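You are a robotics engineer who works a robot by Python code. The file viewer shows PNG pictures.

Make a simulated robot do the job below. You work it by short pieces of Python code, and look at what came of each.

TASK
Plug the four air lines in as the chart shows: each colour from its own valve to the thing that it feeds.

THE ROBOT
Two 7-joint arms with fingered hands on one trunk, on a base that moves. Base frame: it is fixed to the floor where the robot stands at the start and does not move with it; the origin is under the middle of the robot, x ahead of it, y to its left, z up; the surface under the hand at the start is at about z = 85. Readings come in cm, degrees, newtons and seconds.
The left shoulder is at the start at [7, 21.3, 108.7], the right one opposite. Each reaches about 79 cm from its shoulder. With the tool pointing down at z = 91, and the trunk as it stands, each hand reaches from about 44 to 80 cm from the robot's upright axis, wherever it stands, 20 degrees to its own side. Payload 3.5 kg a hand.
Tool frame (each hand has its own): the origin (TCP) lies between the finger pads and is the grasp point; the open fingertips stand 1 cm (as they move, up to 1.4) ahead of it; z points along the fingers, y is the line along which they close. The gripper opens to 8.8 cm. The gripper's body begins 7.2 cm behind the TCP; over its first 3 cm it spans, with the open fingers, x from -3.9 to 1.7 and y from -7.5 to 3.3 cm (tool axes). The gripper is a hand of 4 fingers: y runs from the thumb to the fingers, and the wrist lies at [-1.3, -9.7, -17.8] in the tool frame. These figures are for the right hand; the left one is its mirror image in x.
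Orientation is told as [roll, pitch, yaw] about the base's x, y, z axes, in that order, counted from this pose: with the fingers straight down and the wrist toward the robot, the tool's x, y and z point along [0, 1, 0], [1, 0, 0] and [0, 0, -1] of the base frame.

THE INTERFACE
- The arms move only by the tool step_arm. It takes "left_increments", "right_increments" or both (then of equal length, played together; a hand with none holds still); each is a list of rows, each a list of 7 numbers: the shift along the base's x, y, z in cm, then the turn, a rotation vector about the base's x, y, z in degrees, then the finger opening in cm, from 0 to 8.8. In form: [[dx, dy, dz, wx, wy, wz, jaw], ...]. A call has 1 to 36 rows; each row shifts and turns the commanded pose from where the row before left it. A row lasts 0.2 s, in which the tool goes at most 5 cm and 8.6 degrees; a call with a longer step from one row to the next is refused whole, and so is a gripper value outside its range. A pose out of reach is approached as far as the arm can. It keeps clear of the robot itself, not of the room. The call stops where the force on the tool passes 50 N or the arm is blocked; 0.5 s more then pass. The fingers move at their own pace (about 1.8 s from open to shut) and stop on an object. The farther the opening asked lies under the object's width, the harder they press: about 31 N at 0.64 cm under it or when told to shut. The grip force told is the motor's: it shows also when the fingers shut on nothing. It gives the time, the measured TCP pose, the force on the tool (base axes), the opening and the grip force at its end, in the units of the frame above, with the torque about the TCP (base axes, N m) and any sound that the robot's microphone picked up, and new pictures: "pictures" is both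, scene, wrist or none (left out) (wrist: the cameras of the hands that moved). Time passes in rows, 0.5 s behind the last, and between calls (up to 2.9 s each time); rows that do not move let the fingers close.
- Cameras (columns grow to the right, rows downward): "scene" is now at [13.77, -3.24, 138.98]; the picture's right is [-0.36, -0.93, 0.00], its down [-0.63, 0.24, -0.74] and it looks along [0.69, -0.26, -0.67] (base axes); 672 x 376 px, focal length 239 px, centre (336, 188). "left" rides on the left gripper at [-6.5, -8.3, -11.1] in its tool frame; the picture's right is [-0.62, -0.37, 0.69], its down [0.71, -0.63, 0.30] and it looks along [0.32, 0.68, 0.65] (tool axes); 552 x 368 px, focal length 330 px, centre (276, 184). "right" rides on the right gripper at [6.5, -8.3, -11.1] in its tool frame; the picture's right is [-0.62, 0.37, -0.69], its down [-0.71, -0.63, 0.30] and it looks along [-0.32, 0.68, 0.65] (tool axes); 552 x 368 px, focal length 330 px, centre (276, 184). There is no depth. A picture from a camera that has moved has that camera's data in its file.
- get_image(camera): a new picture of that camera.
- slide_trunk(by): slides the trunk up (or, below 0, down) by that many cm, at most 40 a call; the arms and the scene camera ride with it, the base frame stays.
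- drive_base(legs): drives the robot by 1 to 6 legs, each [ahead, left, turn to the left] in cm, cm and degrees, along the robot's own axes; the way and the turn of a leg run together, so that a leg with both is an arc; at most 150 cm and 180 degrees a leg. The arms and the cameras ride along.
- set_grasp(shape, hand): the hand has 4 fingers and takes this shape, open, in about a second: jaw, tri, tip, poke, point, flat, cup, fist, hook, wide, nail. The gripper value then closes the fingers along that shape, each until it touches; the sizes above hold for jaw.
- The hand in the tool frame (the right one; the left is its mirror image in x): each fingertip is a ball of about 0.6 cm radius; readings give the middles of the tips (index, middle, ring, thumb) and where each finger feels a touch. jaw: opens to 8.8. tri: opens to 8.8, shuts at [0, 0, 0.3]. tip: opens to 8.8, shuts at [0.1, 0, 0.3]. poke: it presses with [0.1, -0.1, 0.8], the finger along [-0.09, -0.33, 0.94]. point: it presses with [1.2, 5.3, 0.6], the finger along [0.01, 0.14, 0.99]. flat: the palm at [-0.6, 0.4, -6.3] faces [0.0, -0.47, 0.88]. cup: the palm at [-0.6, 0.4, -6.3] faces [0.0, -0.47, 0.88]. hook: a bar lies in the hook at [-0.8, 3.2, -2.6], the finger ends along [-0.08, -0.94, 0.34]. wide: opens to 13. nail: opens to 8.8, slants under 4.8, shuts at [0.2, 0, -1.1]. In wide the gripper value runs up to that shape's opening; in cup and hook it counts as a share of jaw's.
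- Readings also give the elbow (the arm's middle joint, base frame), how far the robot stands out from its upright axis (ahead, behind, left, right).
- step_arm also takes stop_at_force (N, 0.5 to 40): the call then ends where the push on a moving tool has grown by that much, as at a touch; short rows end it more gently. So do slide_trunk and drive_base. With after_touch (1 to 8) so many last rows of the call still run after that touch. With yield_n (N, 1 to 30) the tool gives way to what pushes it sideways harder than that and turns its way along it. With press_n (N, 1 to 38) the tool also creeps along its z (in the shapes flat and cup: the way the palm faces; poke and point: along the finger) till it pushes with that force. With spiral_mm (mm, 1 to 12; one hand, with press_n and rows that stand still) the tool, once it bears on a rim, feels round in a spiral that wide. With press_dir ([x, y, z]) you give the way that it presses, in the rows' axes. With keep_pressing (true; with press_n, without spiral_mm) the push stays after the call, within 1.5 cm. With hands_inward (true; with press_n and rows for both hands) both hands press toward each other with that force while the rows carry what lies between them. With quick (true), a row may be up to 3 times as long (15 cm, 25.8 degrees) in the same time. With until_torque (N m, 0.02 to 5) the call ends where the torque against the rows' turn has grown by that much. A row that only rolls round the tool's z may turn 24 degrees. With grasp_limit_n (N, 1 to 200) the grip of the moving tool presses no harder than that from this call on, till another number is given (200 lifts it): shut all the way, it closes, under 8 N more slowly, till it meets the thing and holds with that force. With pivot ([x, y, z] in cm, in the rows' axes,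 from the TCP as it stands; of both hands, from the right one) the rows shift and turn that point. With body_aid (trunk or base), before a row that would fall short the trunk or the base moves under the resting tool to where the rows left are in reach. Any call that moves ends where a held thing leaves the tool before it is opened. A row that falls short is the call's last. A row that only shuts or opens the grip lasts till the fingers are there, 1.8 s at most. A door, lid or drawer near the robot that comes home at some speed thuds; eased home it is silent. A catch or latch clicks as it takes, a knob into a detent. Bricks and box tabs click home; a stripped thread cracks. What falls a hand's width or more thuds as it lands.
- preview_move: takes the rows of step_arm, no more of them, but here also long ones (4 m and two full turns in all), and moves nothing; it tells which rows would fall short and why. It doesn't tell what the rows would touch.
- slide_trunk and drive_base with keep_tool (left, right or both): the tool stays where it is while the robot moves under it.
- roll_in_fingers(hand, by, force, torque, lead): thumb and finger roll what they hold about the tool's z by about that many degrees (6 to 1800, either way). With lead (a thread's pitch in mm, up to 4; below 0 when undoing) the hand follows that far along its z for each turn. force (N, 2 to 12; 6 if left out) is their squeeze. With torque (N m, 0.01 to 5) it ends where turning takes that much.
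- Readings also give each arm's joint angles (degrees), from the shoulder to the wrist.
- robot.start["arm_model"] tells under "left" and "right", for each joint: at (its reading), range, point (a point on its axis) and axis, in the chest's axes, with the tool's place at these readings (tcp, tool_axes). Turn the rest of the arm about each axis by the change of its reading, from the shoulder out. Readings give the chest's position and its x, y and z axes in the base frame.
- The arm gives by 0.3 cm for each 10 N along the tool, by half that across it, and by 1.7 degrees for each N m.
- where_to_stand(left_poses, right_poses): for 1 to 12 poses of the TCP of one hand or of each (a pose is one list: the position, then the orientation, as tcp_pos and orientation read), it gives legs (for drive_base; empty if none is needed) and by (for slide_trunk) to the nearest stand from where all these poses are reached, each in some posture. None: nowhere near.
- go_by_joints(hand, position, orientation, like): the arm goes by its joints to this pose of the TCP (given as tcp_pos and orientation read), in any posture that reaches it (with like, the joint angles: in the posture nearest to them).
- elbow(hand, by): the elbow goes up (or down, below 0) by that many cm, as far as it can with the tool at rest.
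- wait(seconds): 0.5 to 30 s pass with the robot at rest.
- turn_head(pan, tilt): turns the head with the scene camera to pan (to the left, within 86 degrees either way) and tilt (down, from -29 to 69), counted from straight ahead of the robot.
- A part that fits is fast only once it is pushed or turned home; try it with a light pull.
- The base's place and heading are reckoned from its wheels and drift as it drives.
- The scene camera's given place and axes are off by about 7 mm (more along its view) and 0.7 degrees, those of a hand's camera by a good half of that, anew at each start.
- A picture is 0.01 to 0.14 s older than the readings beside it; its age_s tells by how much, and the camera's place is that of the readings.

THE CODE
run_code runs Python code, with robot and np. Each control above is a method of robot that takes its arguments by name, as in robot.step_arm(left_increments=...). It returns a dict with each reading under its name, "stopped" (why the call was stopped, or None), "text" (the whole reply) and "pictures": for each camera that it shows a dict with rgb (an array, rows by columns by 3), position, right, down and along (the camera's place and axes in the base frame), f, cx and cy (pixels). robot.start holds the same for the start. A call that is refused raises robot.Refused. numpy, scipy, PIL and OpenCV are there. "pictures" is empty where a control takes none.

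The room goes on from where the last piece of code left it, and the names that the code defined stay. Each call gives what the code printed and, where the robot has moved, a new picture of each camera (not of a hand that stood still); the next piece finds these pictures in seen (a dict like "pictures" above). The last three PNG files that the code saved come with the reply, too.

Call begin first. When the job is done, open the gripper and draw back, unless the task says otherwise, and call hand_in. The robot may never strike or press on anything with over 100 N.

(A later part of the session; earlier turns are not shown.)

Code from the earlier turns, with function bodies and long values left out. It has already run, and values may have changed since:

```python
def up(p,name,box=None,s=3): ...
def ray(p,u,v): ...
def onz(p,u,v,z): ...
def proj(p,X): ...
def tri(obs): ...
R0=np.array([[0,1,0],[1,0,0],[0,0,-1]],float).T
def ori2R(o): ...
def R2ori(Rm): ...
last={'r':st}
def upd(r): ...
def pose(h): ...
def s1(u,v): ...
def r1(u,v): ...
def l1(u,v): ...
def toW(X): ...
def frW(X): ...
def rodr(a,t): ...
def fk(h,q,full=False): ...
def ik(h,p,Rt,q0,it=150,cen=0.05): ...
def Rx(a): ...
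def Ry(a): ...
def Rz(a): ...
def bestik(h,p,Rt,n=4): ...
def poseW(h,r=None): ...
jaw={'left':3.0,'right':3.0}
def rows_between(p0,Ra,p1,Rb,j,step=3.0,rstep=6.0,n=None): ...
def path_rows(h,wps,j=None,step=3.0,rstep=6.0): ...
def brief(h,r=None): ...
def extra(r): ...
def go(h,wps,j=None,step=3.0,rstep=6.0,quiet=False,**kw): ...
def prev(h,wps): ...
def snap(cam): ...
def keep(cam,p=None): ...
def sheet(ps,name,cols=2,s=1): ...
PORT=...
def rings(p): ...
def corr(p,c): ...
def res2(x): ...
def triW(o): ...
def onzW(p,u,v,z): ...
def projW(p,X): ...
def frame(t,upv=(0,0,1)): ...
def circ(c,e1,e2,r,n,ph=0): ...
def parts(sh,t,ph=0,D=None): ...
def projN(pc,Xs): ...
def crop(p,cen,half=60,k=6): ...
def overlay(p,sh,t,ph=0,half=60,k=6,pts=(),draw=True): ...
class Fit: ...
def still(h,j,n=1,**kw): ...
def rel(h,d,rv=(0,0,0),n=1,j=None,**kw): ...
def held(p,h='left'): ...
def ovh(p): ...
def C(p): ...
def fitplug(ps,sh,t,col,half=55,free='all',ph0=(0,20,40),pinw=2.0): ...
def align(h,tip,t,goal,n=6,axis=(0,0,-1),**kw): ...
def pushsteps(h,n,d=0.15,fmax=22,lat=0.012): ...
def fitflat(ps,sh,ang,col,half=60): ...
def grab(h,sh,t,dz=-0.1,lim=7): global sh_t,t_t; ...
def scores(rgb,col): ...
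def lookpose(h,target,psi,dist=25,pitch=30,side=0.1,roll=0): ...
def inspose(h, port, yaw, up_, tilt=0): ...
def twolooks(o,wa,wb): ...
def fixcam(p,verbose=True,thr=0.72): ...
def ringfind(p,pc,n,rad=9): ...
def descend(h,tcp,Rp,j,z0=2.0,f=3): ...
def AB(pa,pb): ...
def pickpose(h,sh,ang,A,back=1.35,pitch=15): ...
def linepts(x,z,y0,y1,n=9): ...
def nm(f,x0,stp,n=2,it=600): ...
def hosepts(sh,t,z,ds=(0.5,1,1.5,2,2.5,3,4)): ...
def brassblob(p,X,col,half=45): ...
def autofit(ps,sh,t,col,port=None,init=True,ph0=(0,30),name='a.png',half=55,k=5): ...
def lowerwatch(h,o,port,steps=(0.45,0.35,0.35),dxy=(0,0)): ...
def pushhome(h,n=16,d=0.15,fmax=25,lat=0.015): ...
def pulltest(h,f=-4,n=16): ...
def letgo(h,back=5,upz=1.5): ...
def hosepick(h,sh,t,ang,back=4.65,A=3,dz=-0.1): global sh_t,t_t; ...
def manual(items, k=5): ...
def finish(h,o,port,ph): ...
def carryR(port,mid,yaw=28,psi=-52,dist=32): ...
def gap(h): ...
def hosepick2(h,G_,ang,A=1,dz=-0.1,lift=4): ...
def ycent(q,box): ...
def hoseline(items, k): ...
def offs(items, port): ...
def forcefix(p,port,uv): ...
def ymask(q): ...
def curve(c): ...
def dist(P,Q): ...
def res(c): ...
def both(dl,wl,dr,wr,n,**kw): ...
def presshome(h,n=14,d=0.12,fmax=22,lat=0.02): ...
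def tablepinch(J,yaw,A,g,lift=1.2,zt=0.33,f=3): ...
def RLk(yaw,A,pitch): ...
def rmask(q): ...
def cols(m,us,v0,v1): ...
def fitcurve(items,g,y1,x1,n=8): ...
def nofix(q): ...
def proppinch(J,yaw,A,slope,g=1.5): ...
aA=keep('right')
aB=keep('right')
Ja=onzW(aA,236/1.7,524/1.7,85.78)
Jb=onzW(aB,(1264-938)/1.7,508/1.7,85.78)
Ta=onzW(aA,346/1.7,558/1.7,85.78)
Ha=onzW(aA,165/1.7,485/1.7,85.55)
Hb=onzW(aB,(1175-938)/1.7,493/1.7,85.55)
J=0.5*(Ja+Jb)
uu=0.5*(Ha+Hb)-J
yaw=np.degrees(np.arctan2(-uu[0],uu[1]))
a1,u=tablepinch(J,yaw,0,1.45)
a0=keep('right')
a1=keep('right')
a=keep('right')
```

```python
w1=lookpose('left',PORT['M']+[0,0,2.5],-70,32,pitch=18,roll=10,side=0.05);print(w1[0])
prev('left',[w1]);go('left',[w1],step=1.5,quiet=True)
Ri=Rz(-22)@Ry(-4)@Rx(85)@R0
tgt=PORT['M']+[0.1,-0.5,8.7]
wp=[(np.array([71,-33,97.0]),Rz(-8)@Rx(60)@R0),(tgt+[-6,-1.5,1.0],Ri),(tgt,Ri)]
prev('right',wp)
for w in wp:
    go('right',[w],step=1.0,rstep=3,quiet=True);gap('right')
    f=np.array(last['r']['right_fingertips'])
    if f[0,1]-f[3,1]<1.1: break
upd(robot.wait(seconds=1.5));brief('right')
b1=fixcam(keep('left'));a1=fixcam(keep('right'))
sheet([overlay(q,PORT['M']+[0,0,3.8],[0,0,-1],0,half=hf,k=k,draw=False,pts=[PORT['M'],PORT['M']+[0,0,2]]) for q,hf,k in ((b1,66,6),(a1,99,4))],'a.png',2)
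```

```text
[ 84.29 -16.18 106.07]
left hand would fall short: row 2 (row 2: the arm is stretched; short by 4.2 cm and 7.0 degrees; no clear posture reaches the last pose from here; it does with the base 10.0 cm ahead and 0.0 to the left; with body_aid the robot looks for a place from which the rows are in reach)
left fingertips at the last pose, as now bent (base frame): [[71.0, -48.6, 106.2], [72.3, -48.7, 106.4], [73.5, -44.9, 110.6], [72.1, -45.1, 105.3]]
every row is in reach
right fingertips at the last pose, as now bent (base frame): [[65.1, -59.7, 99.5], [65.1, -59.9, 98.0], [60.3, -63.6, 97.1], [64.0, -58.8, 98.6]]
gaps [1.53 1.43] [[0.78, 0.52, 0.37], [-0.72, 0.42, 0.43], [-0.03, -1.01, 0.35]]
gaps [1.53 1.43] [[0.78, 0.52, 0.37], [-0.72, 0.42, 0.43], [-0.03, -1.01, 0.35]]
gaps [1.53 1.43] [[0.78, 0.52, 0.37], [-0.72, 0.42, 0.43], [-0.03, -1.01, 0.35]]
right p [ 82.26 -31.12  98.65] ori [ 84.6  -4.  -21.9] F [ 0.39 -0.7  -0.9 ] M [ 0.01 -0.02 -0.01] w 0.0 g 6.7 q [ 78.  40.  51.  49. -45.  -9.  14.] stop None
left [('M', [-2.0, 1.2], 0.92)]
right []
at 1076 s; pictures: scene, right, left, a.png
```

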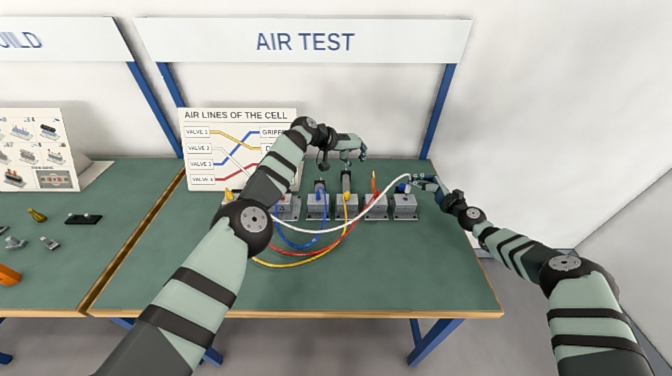

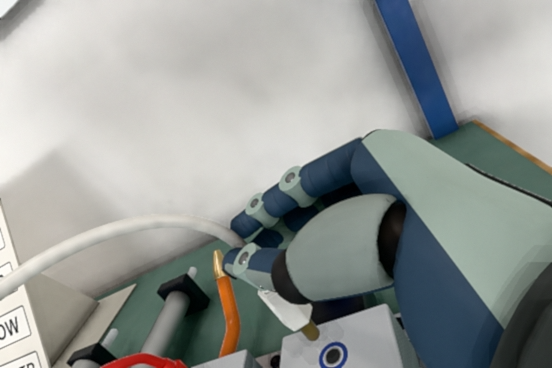

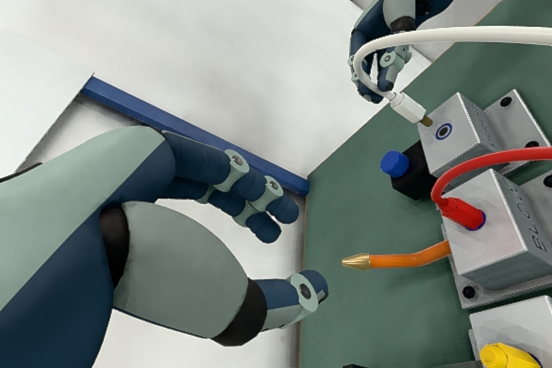

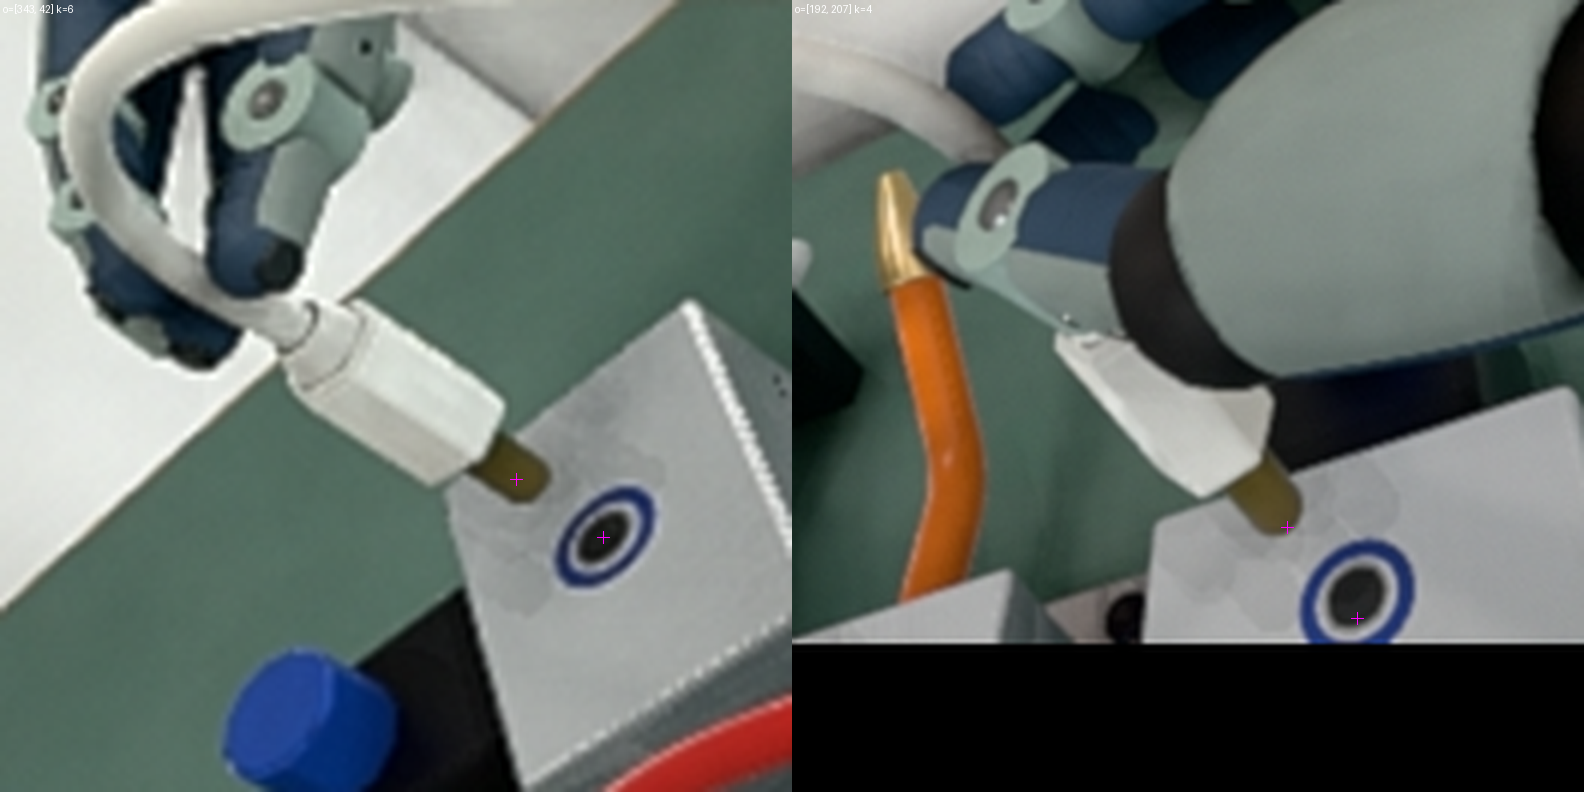

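```python
forcefix(a1,'M',(192+(1357-792)/4,207+597/4));forcefix(b1,'M',(343+604/6,42+537/6))
tp,ax,e=manual([(b1,np.array([343,42.]),np.array([530,482])*5/6,np.array([300,328])*5/6),(a1,np.array([192,207.]),np.array([1280-792,514])*5/4,np.array([1135-792,340])*5/4)])
print(tp-PORT['M'],ax,e)
p,Rm=poseW('right');print('J in tool',Rm.T@(tp-4.85*ax-p))
rel('right',PORT['M']+[0,0,0.6]-tp,n=5);gap('right')
upd(robot.wait(seconds=1.0))
b1=fixcam(keep('left'));a1=fixcam(keep('right'))
sheet([overlay(q,PORT['M']+[0,0,1.0],[0,0,-1],0,half=hf,k=k,draw=False,pts=[PORT['M'],PORT['M']+[0,0,0.6],PORT['M']+[0,0,2]]) for q,hf,k in ((b1,33,12),(a1,40,10))],'a.png',2)
```

```text
[-0.09  0.13  1.82] [ 0.01 -0.03 -1.  ] [[-0.6, 0.0], [0.2, 1.0]]
J in tool [-1.8  -0.75  0.76]
right p [ 82.22 -31.17  97.63] ori [ 84.6  -4.  -21.9] F [-0.5 -0.1 -0.1] M [-0.02 -0.06  0.01] w 0.0 g 6.6 q [ 76.  38.  52.  46. -46. -10.  14.] stop None
   > stops so far: 1, the hardest at 70 N
gaps [1.53 1.43] [[0.78, 0.52, 0.37], [-0.72, 0.42, 0.43], [-0.03, -1.01, 0.35]]
left [('M', [-2.0, 1.0], 0.88)]
right [('M', [1.6, -1.6], 0.88)]
at 1080 s; pictures: scene, right, a.png
```

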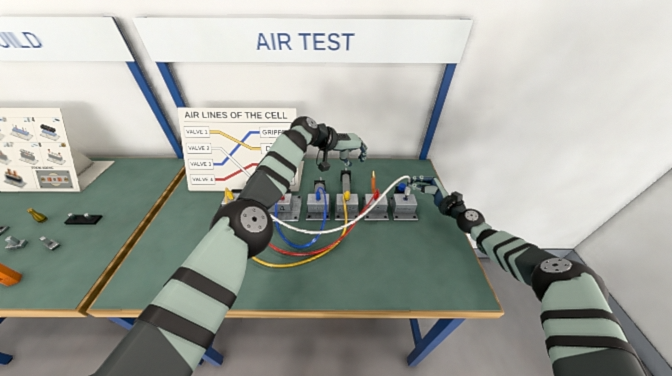

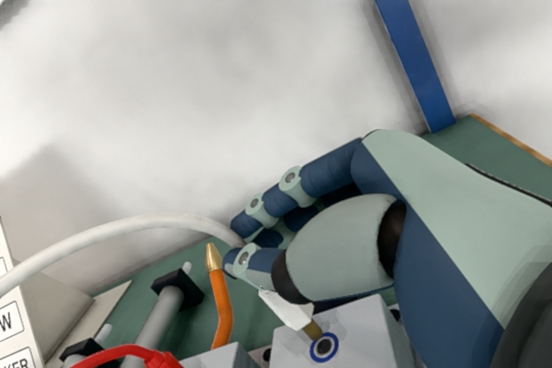

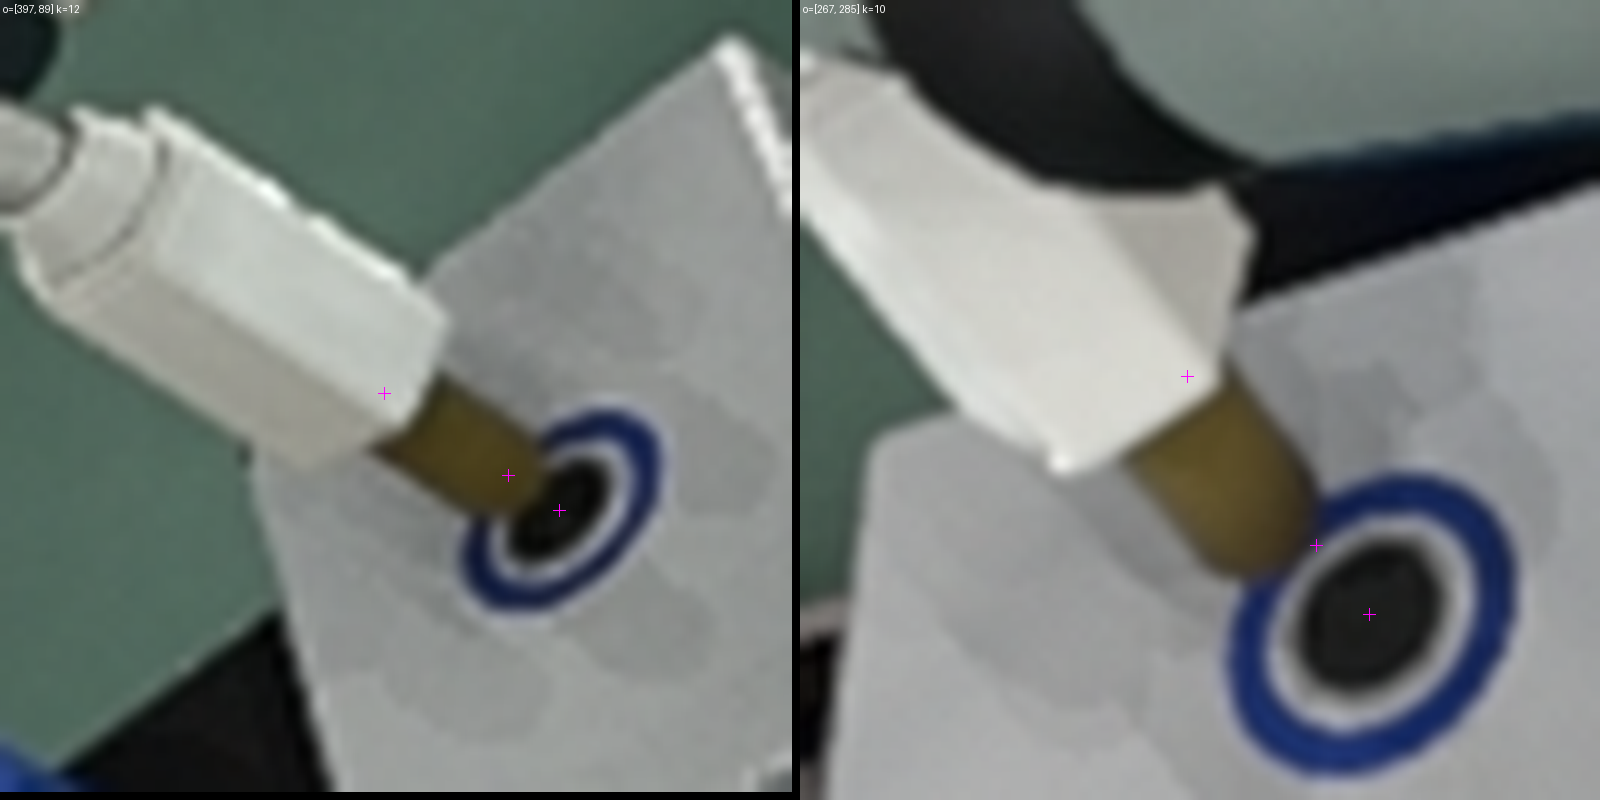

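```python
print(PORT)
print(poseW('right'), poseW('left'), jaw)
```

```text
{'v1': array([82.32, 29.07, 90.07]), 'v2': array([82.3 , 23.26, 90.07]), 'v3': array([82.27, 17.46, 90.07]), 'v4': array([82.24, 11.66, 90.07]), 'G': array([82.19, -0.63, 90.07]), 'D': array([ 82.14, -10.63,  90.07]), 'B': array([ 82.09, -20.61,  90.07]), 'M': array([ 82.06, -30.61,  90.07])}
(array([ 82.2 , -31.22,  97.6 ]), array([[-0.03,  0.93,  0.38],
       [ 0.11, -0.37,  0.92],
       [ 0.99,  0.07, -0.09]])) (array([ 82.64, -12.91, 105.98]), array([[ 0.91,  0.34,  0.25],
       [ 0.4 , -0.88, -0.25],
       [ 0.13,  0.33, -0.94]])) {'left': 2.4, 'right': 0}
at 1080 s; pictures: none, as the robot has not moved
```

```python
s=offs([(b1,(397,89),12,(560,510),(408,410),(510,480)),(a1,(267,285),10,(570,615),(378,412),(462,535))],'M')
rel('right',[0.08,-0.19,0],n=2)
still('right',0,2)
b1=fixcam(keep('left'));a1=fixcam(keep('right'))
i1=overlay(b1,PORT['M']+[0,0,0.3],[0,0,-1],half=33,k=12,draw=False);i2=overlay(a1,PORT['M']+[0,0,0.3],[0,0,-1],half=40,k=10,draw=False)
sheet([i1,i2],'a.png',2)
```

```text
shift [ 0.07 -0.23] axis [-0.01  0.05 -1.  ] lateral [-0.03 -0.23]
right p [ 82.34 -31.34  97.29] ori [ 84.6  -3.9 -21.8] F [-0.61 -0.36 -0.7 ] M [-0.02 -0.04  0.01] w 0.0 g 6.9 q [ 75.  38.  52.  45. -46. -11.  15.] stop None
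   > stops so far: 1, the hardest at 70 N
right p [ 82.45 -31.26  97.44] ori [ 84.6  -4.1 -21.9] F [ 0.08 -0.72  0.  ] M [-0.02  0.01  0.  ] w 0.0 g 7.2 q [ 75.  38.  52.  45. -46. -11.  15.] stop None
   > left_mean force: [-0.03, -0.44, -0.3]
   > right_mean force: [0.01, -0.32, 0.11]
   > stops so far: 1, the hardest at 70 N
left [('M', [-2.2, 1.2], 0.88)]
right [('M', [-0.8, -1.8], 0.86)]
at 1085 s; pictures: scene, a.png
```

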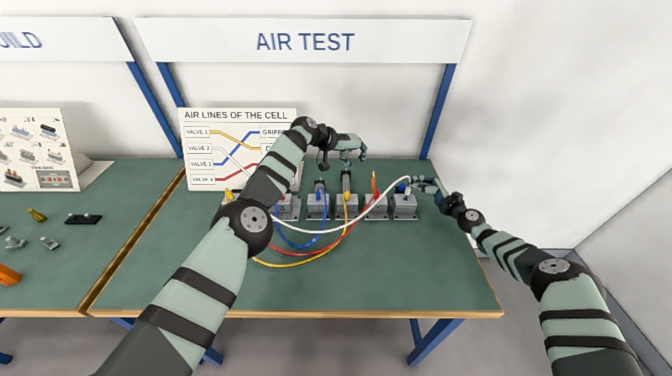

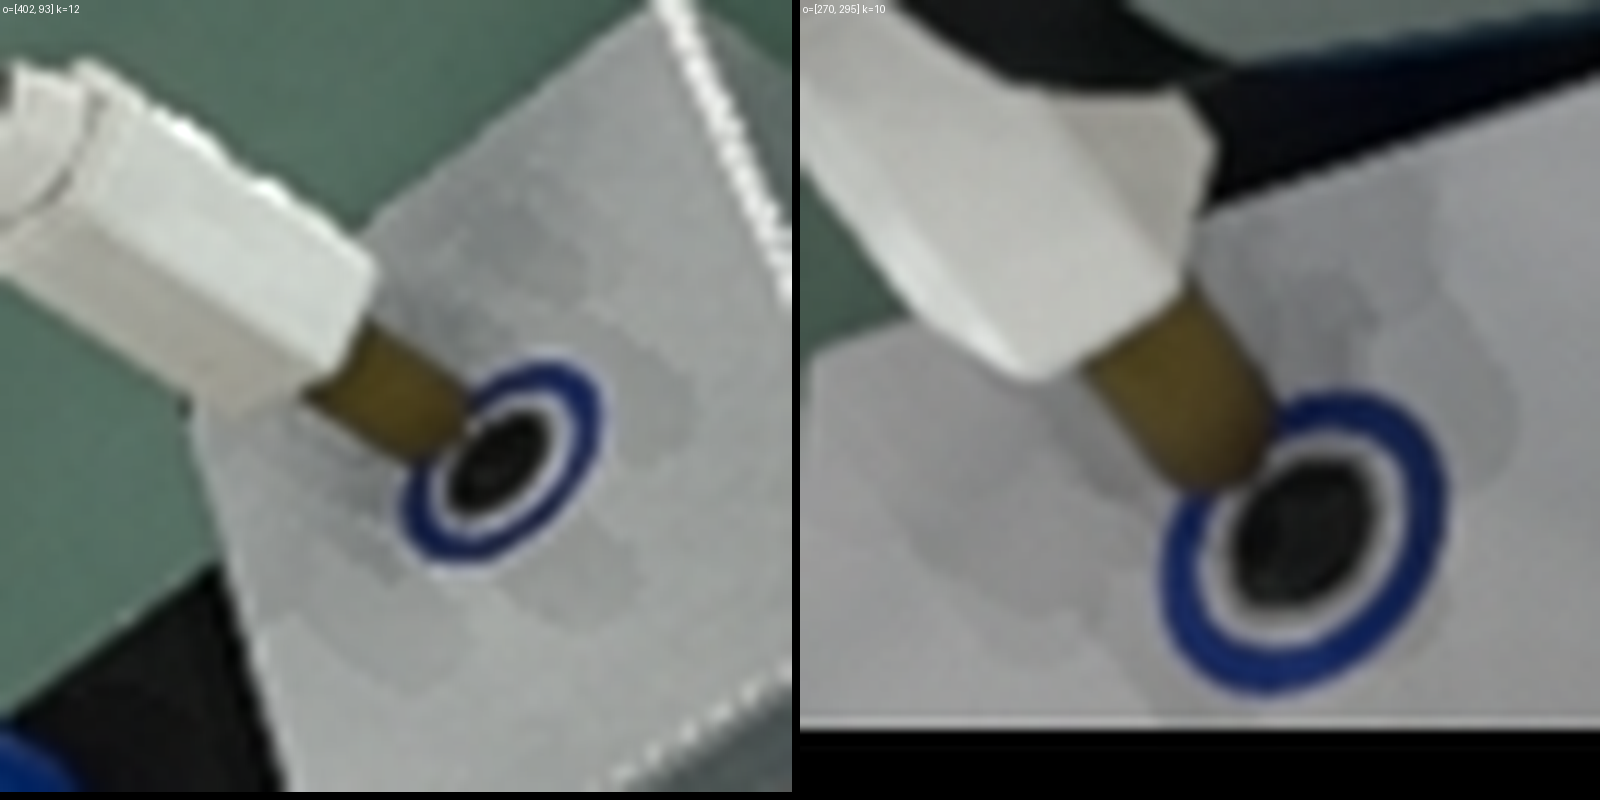

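```python
s=offs([(b1,(402,93),12,(497,463),(338,362),(438,428)),(a1,(270,295),10,(503,533),(340,325),(425,450))],'M')
b1,a1=lowerwatch('right','left','M',steps=(0.3,0.3),dxy=tuple(np.clip(s,-0.1,0.1)))
i1=overlay(b1,PORT['M']+[0,0,0.3],[0,0,-1],half=33,k=12,draw=False);i2=overlay(a1,PORT['M']+[0,0,0.3],[0,0,-1],half=40,k=10,draw=False)
sheet([i1,i2],'a.png',2)
```

```text
shift [ 0.01 -0.1 ] axis [-0.02  0.04 -1.  ] lateral [-0.03 -0.09]
[ 82.38 -31.39  97.21] [ 0.23  0.21 -0.22] 
[ 82.39 -31.44  96.89] [-0.34  0.25 -0.3 ] 
left [('M', [-1.8, 1.2], 0.84)]
right [('M', [2.4, -1.8], 0.83)]
at 1088 s; pictures: scene, right, a.png
```

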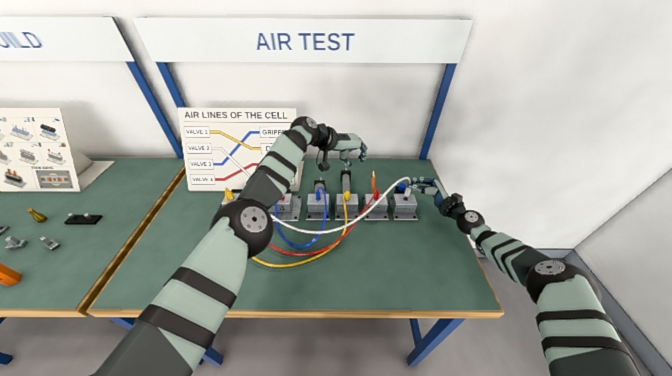

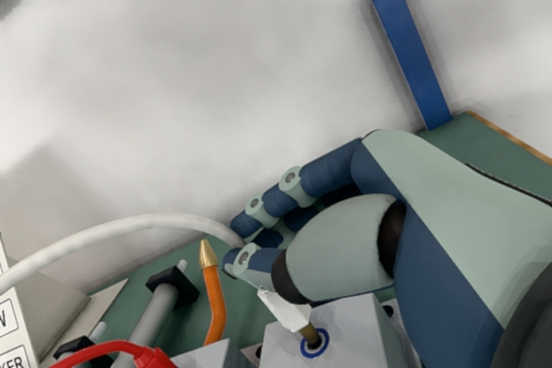

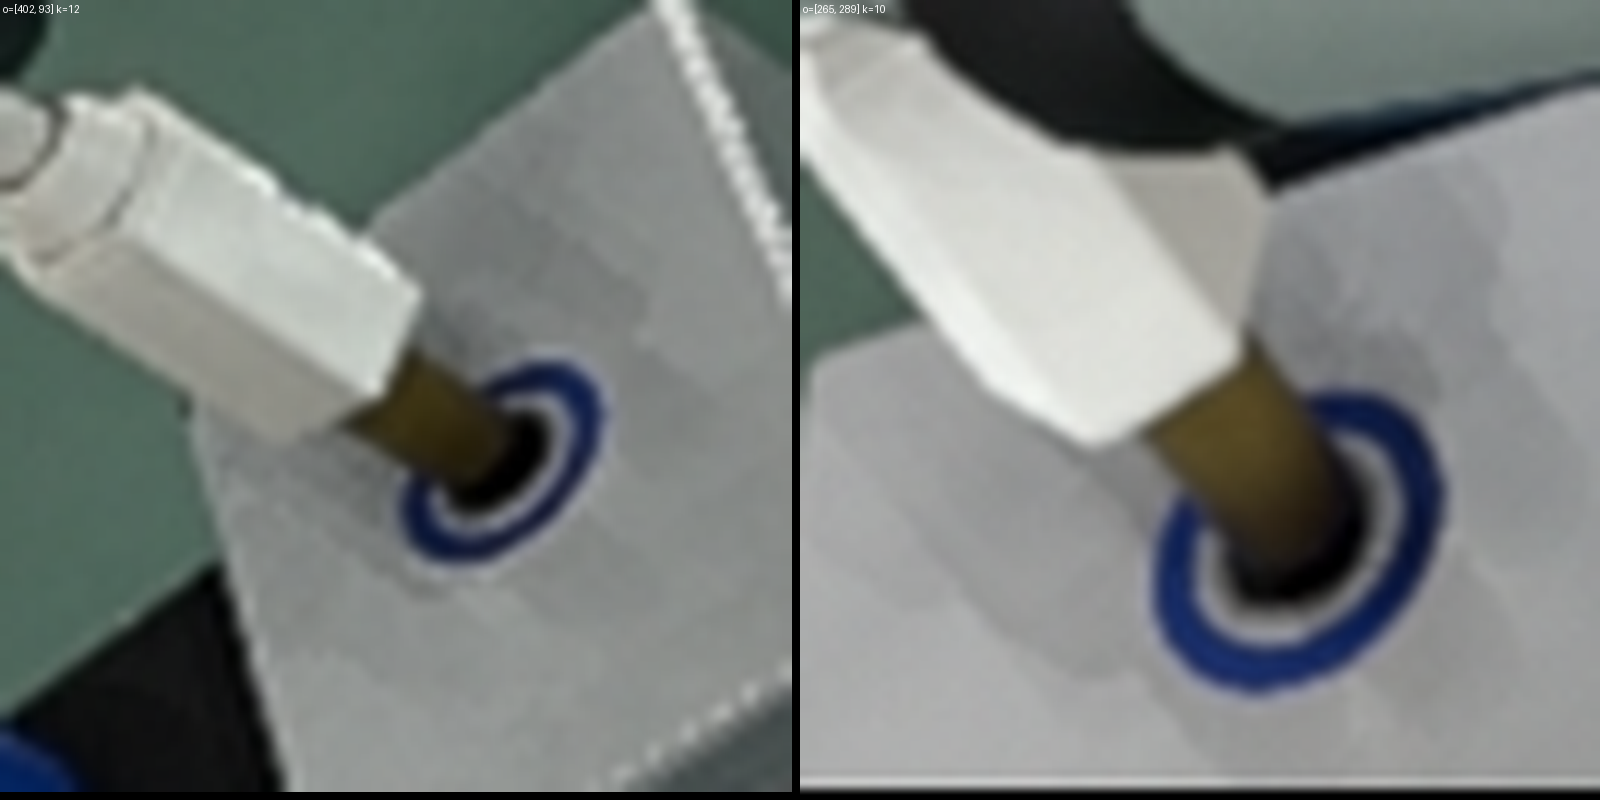

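```python
b1,a1=lowerwatch('right','left','M',steps=(0.25,0.25,0.2),dxy=(0.0,-0.02))
gap('right')
i1=overlay(b1,PORT['M']+[0,0,0.8],[0,0,-1],half=40,k=10,draw=False);i2=overlay(a1,PORT['M']+[0,0,0.8],[0,0,-1],half=50,k=8,draw=False)
sheet([i1,i2],'a.png',2)
```

```text
[ 82.33 -31.39  96.67] [-0.01  0.18 -0.55] 
[ 82.28 -31.33  96.5 ] [ 0.18 -0.13 -0.53] 
[ 82.32 -31.46  96.25] [ 0.2  -0.37  1.29] 
left [('M', [-1.8, 1.2], 0.81)]
right [('M', [1.4, -0.6], 0.77)]
gaps [1.53 1.43] [[0.78, 0.52, 0.37], [-0.72, 0.42, 0.43], [-0.03, -1.01, 0.35]]
at 1092 s; pictures: scene, right, a.png
```

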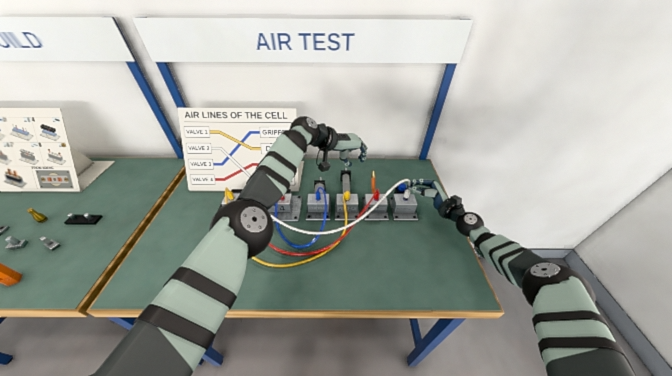

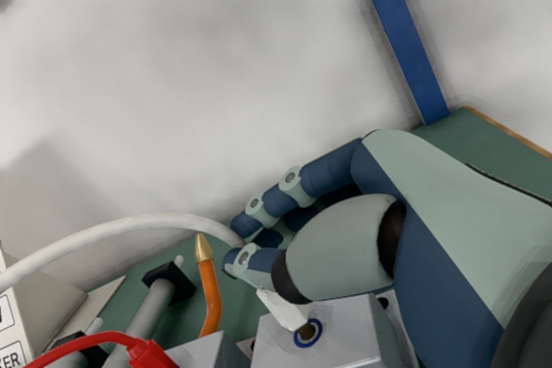

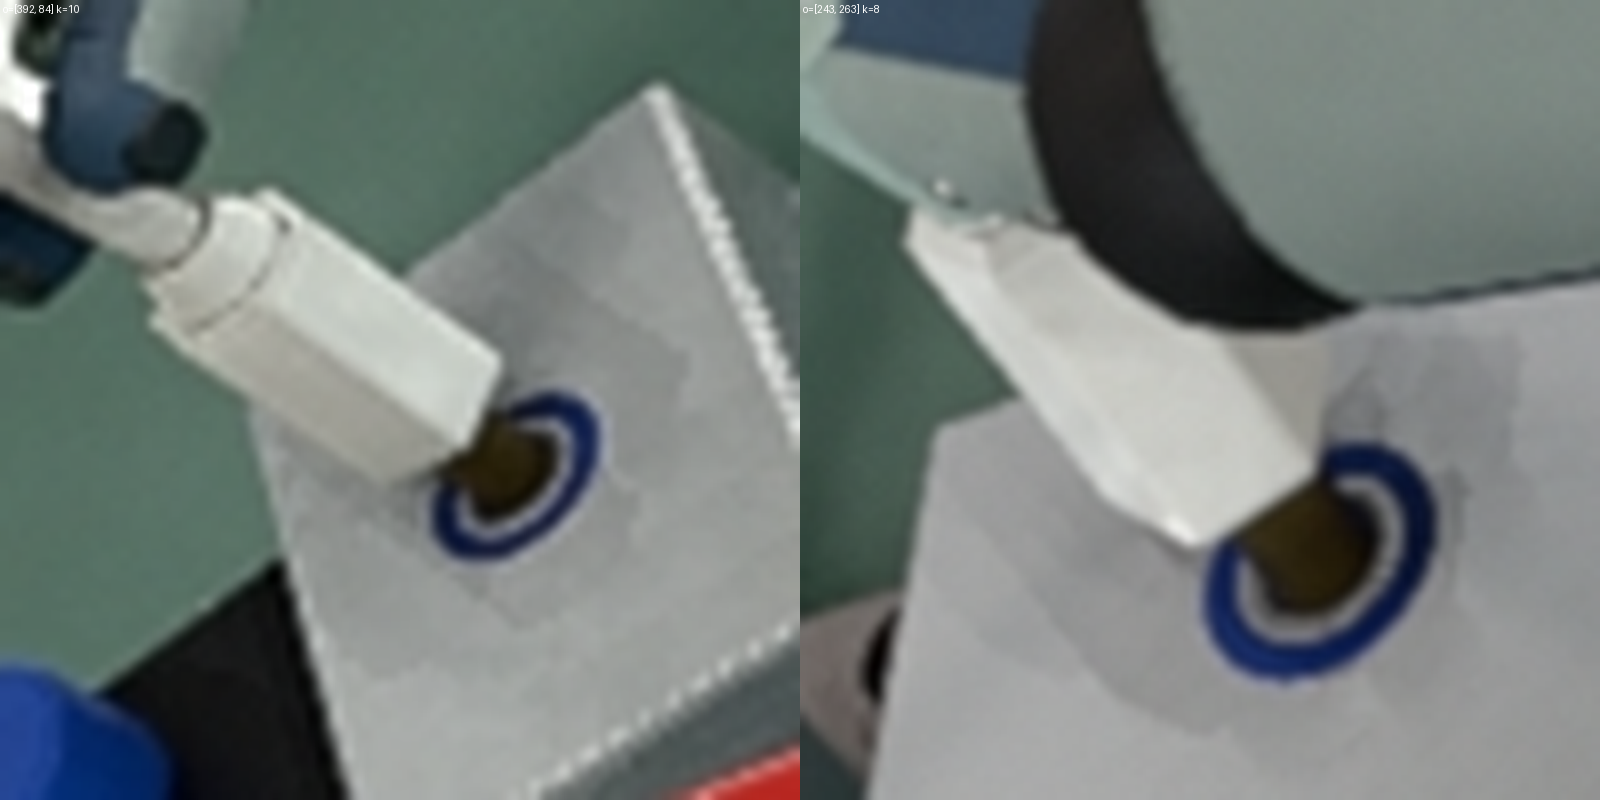

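```python
still('right',0,3,grasp_limit_n=12);gap('right')
pushsteps('right',2,d=0.13,fmax=6,lat=0.02);gap('right')
b1=fixcam(keep('left'));a1=fixcam(keep('right'))
i1=overlay(b1,PORT['M']+[0,0,1.6],[0,0,-1],half=50,k=8,draw=False);i2=overlay(a1,PORT['M']+[0,0,0.8],[0,0,-1],half=50,k=8,draw=False)
sheet([i1,i2],'a.png',2)
```

```text
right p [ 82.32 -31.45  96.23] ori [ 84.6  -4.1 -21.9] F [-0.06 -0.13  1.3 ] M [-0.02  0.   -0.02] w 0.0 g 12.1 q [ 72.  36.  54.  41. -47. -12.  16.] stop None
   > left_mean force: [0.1, -0.02, 0.19]
   > right_mean force: [-0.03, 0.08, 1.42]
   > stops so far: 1, the hardest at 70 N
gaps [1.36 1.52] [[0.76, 0.35, 0.36], [-0.78, 0.51, 0.4], [-0.03, -1.01, 0.35]]
0 [ 82.23 -31.5   96.03] [-0.07 -0.61  0.85] 0.0 12.1 [] 
1 [ 82.29 -31.48  96.05] [0.   0.04 1.94] 0.0 12.5 [] 
gaps [1.59 1.43] [[0.62, 0.55, 0.33], [-0.65, 0.39, 0.33], [0.11, -1.04, 0.32]]
left [('M', [-2.0, 1.2], 0.8)]
right []
at 1094 s; pictures: scene, a.png
```

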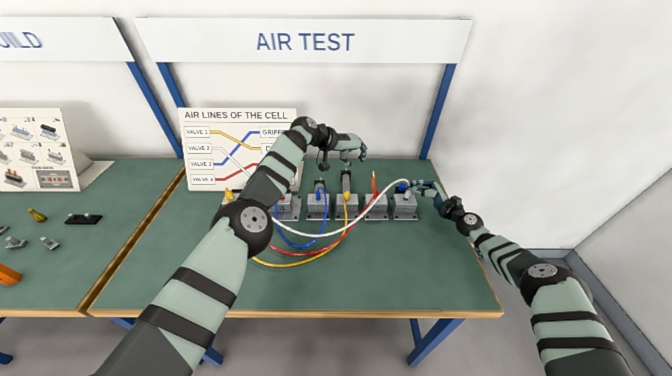

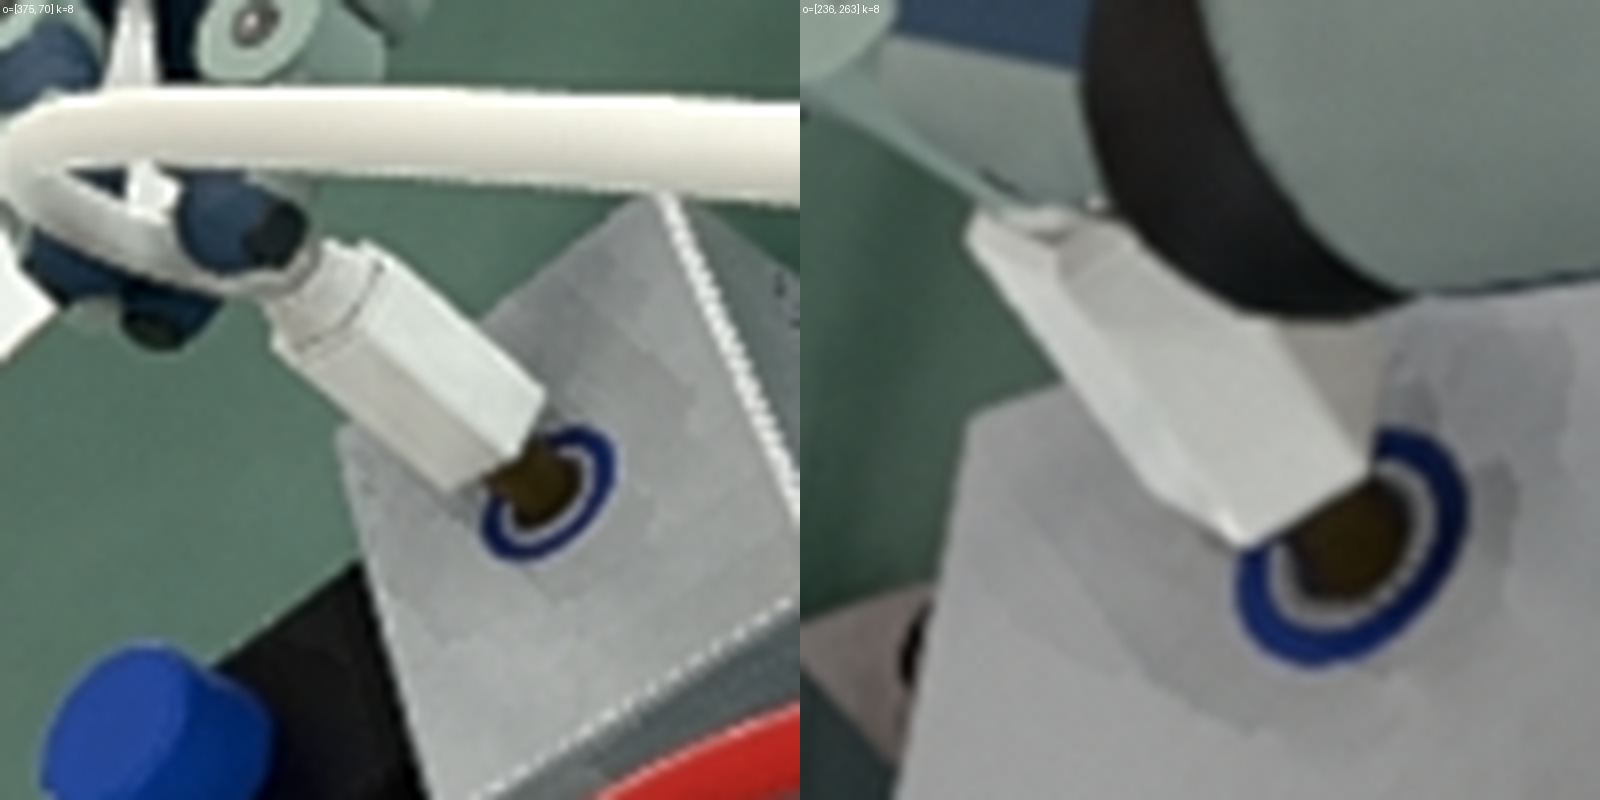

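```python
def look2(port='M'):
    global a1,b1
    b1=fixcam(keep('left'));a1=fixcam(keep('right'))
    i1=overlay(b1,PORT[port]+[0,0,2.2],[0,0,-1],half=57,k=7,draw=False);i2=overlay(a1,PORT[port]+[0,0,2.2],[0,0,-1],half=80,k=5,draw=False)
    sheet([i1,i2],'a.png',2)
pushsteps('right',2,d=0.13,fmax=5.5,lat=0.02);gap('right')
look2()
```

```text
0 [ 82.36 -31.5   96.01] [-0.09 -0.04  2.6 ] 0.0 11.8 [] 
1 [ 82.44 -31.41  95.9 ] [-0.39 -0.14  3.23] 0.0 12.4 [] 
gaps [1.62 1.46] [[0.62, 0.55, 0.33], [-0.65, 0.39, 0.33], [0.02, -1.07, 0.45]]
left [('M', [-2.6, 0.2], 0.8)]
right []
at 1096 s; pictures: scene, a.png
```

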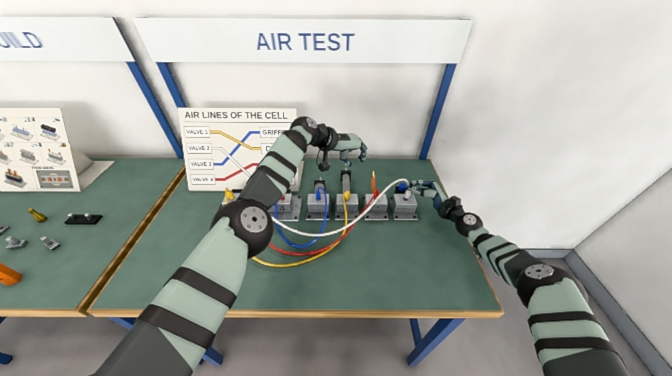

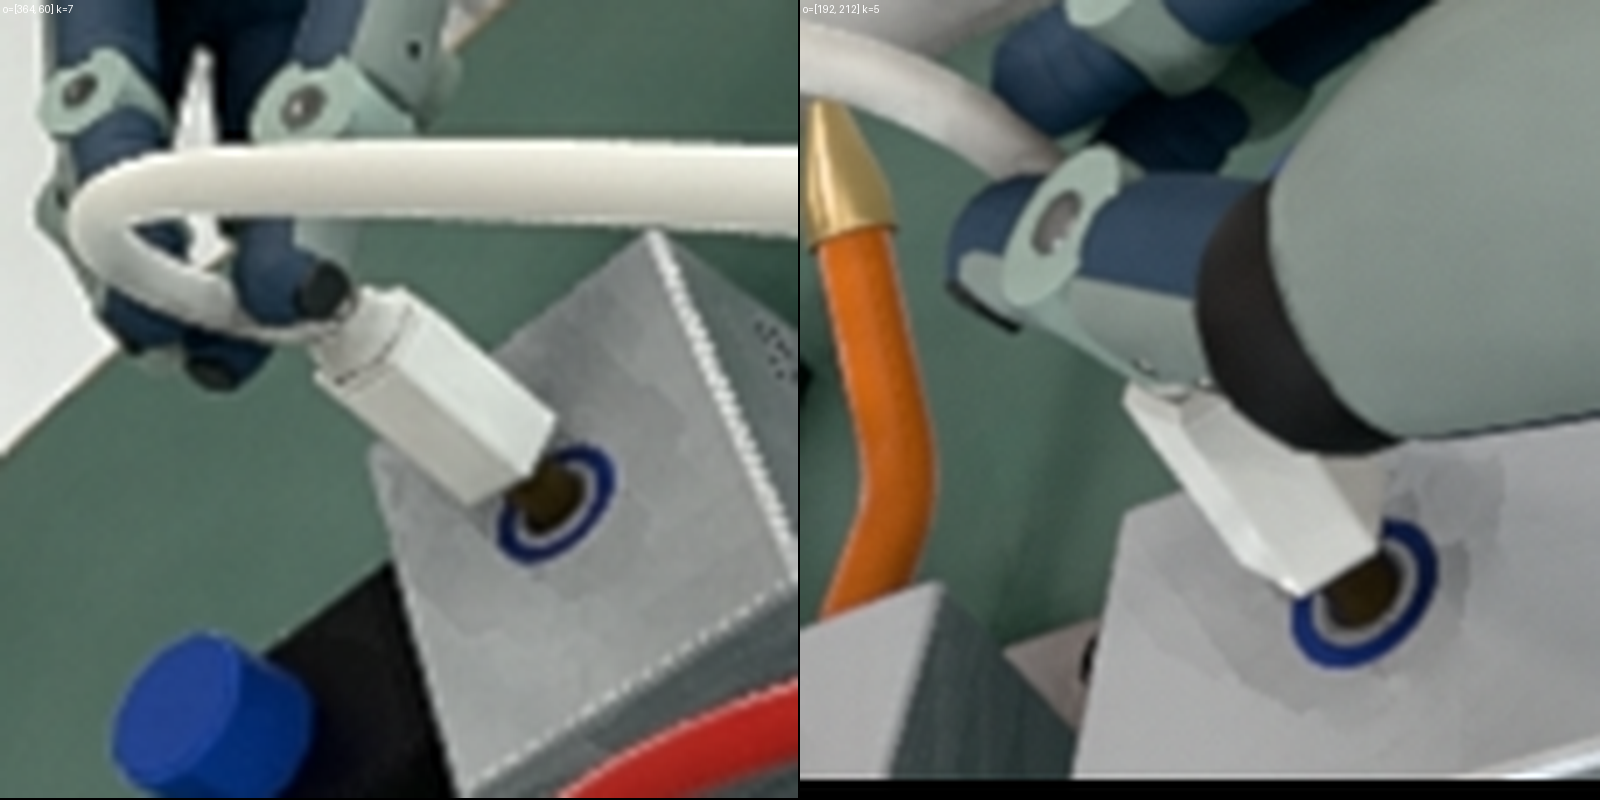

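```python
pushsteps('right',2,d=0.13,fmax=5.5,lat=0.02);gap('right')
look2()
```

```text
0 [ 82.39 -31.39  95.72] [-0.26 -0.01  4.88] 0.0 12.0 [] 
1 [ 82.25 -31.32  95.65] [-0.08 -0.34  6.1 ] 0.0 12.2 [] 
gaps [1.62 1.46] [[0.62, 0.55, 0.33], [-0.65, 0.39, 0.33], [0.02, -1.07, 0.45]]
left [('M', [-2.6, 0.4], 0.78)]
right []
at 1097 s; pictures: scene, a.png
```

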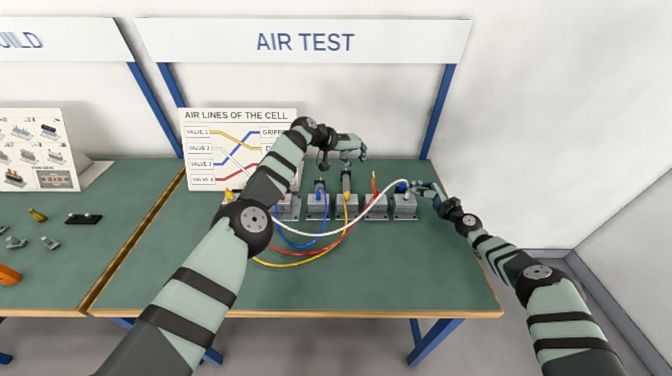

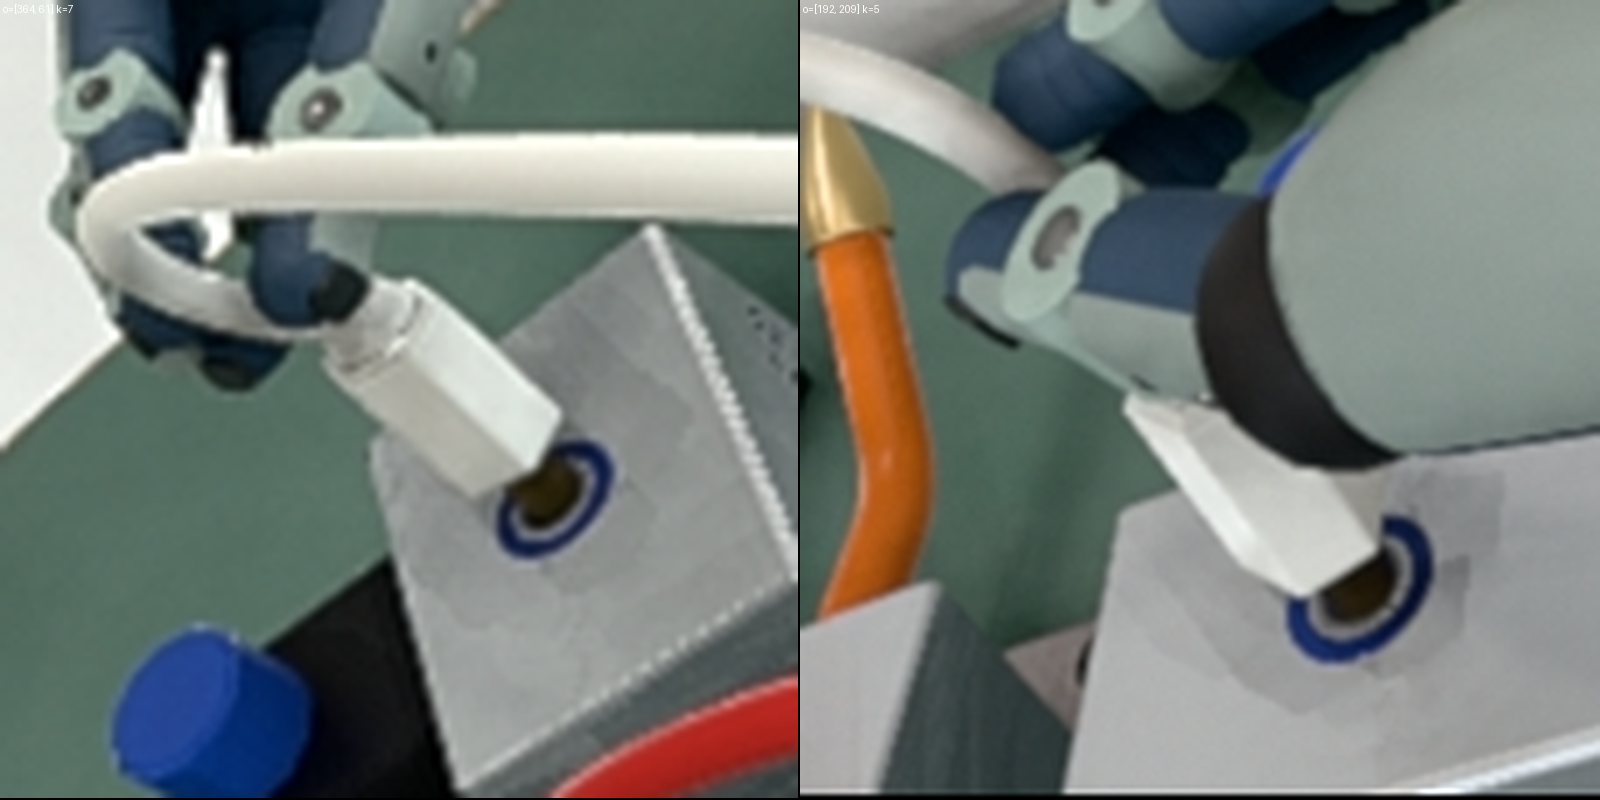

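```python
rel('right',[0,0.05,0.35],n=2);still('right',0,2)
still('right',2.6,4,grasp_limit_n=7);gap('right')
look2()
```

```text
right p [ 82.32 -31.2   95.82] ori [ 84.7  -4.  -21.8] F [ 0.41 -0.48  2.  ] M [-0.04  0.02  0.04] w 0.0 g 12.2 q [ 71.  35.  55.  38. -48. -13.  16.] stop None
   > stops so far: 1, the hardest at 70 N
right p [ 82.3  -31.2   95.81] ori [ 84.6  -3.9 -21.9] F [ 0.39 -0.7   2.2 ] M [-0.    0.01  0.04] w 0.0 g 12.3 q [ 71.  36.  55.  39. -48. -13.  16.] stop None
   > left_mean force: [0.21, 0.25, 0.03]
   > right_mean force: [-0.14, 0.03, 2.6]
   > stops so far: 1, the hardest at 70 N
right p [ 82.45 -31.28  95.77] ori [ 84.6  -4.  -21.9] F [0.46 0.73 0.3 ] M [-0.01  0.02  0.  ] w 2.75 g 0.0 q [ 71.  36.  55.  39. -48. -12.  16.] stop None
   > left_mean force: [0.12, -0.06, -0.06]
   > right_mean force: [-0.06, 0.29, 0.68]
   > stops so far: 1, the hardest at 70 N
gaps [3.84 3.89] [[0.75, 1.87, 0.32], [-0.69, 1.92, 0.21], [-0.06, -1.97, 0.35]]
left [('M', [-2.6, 0.2], 0.76)]
right []
at 1100 s; pictures: scene, right, a.png
```

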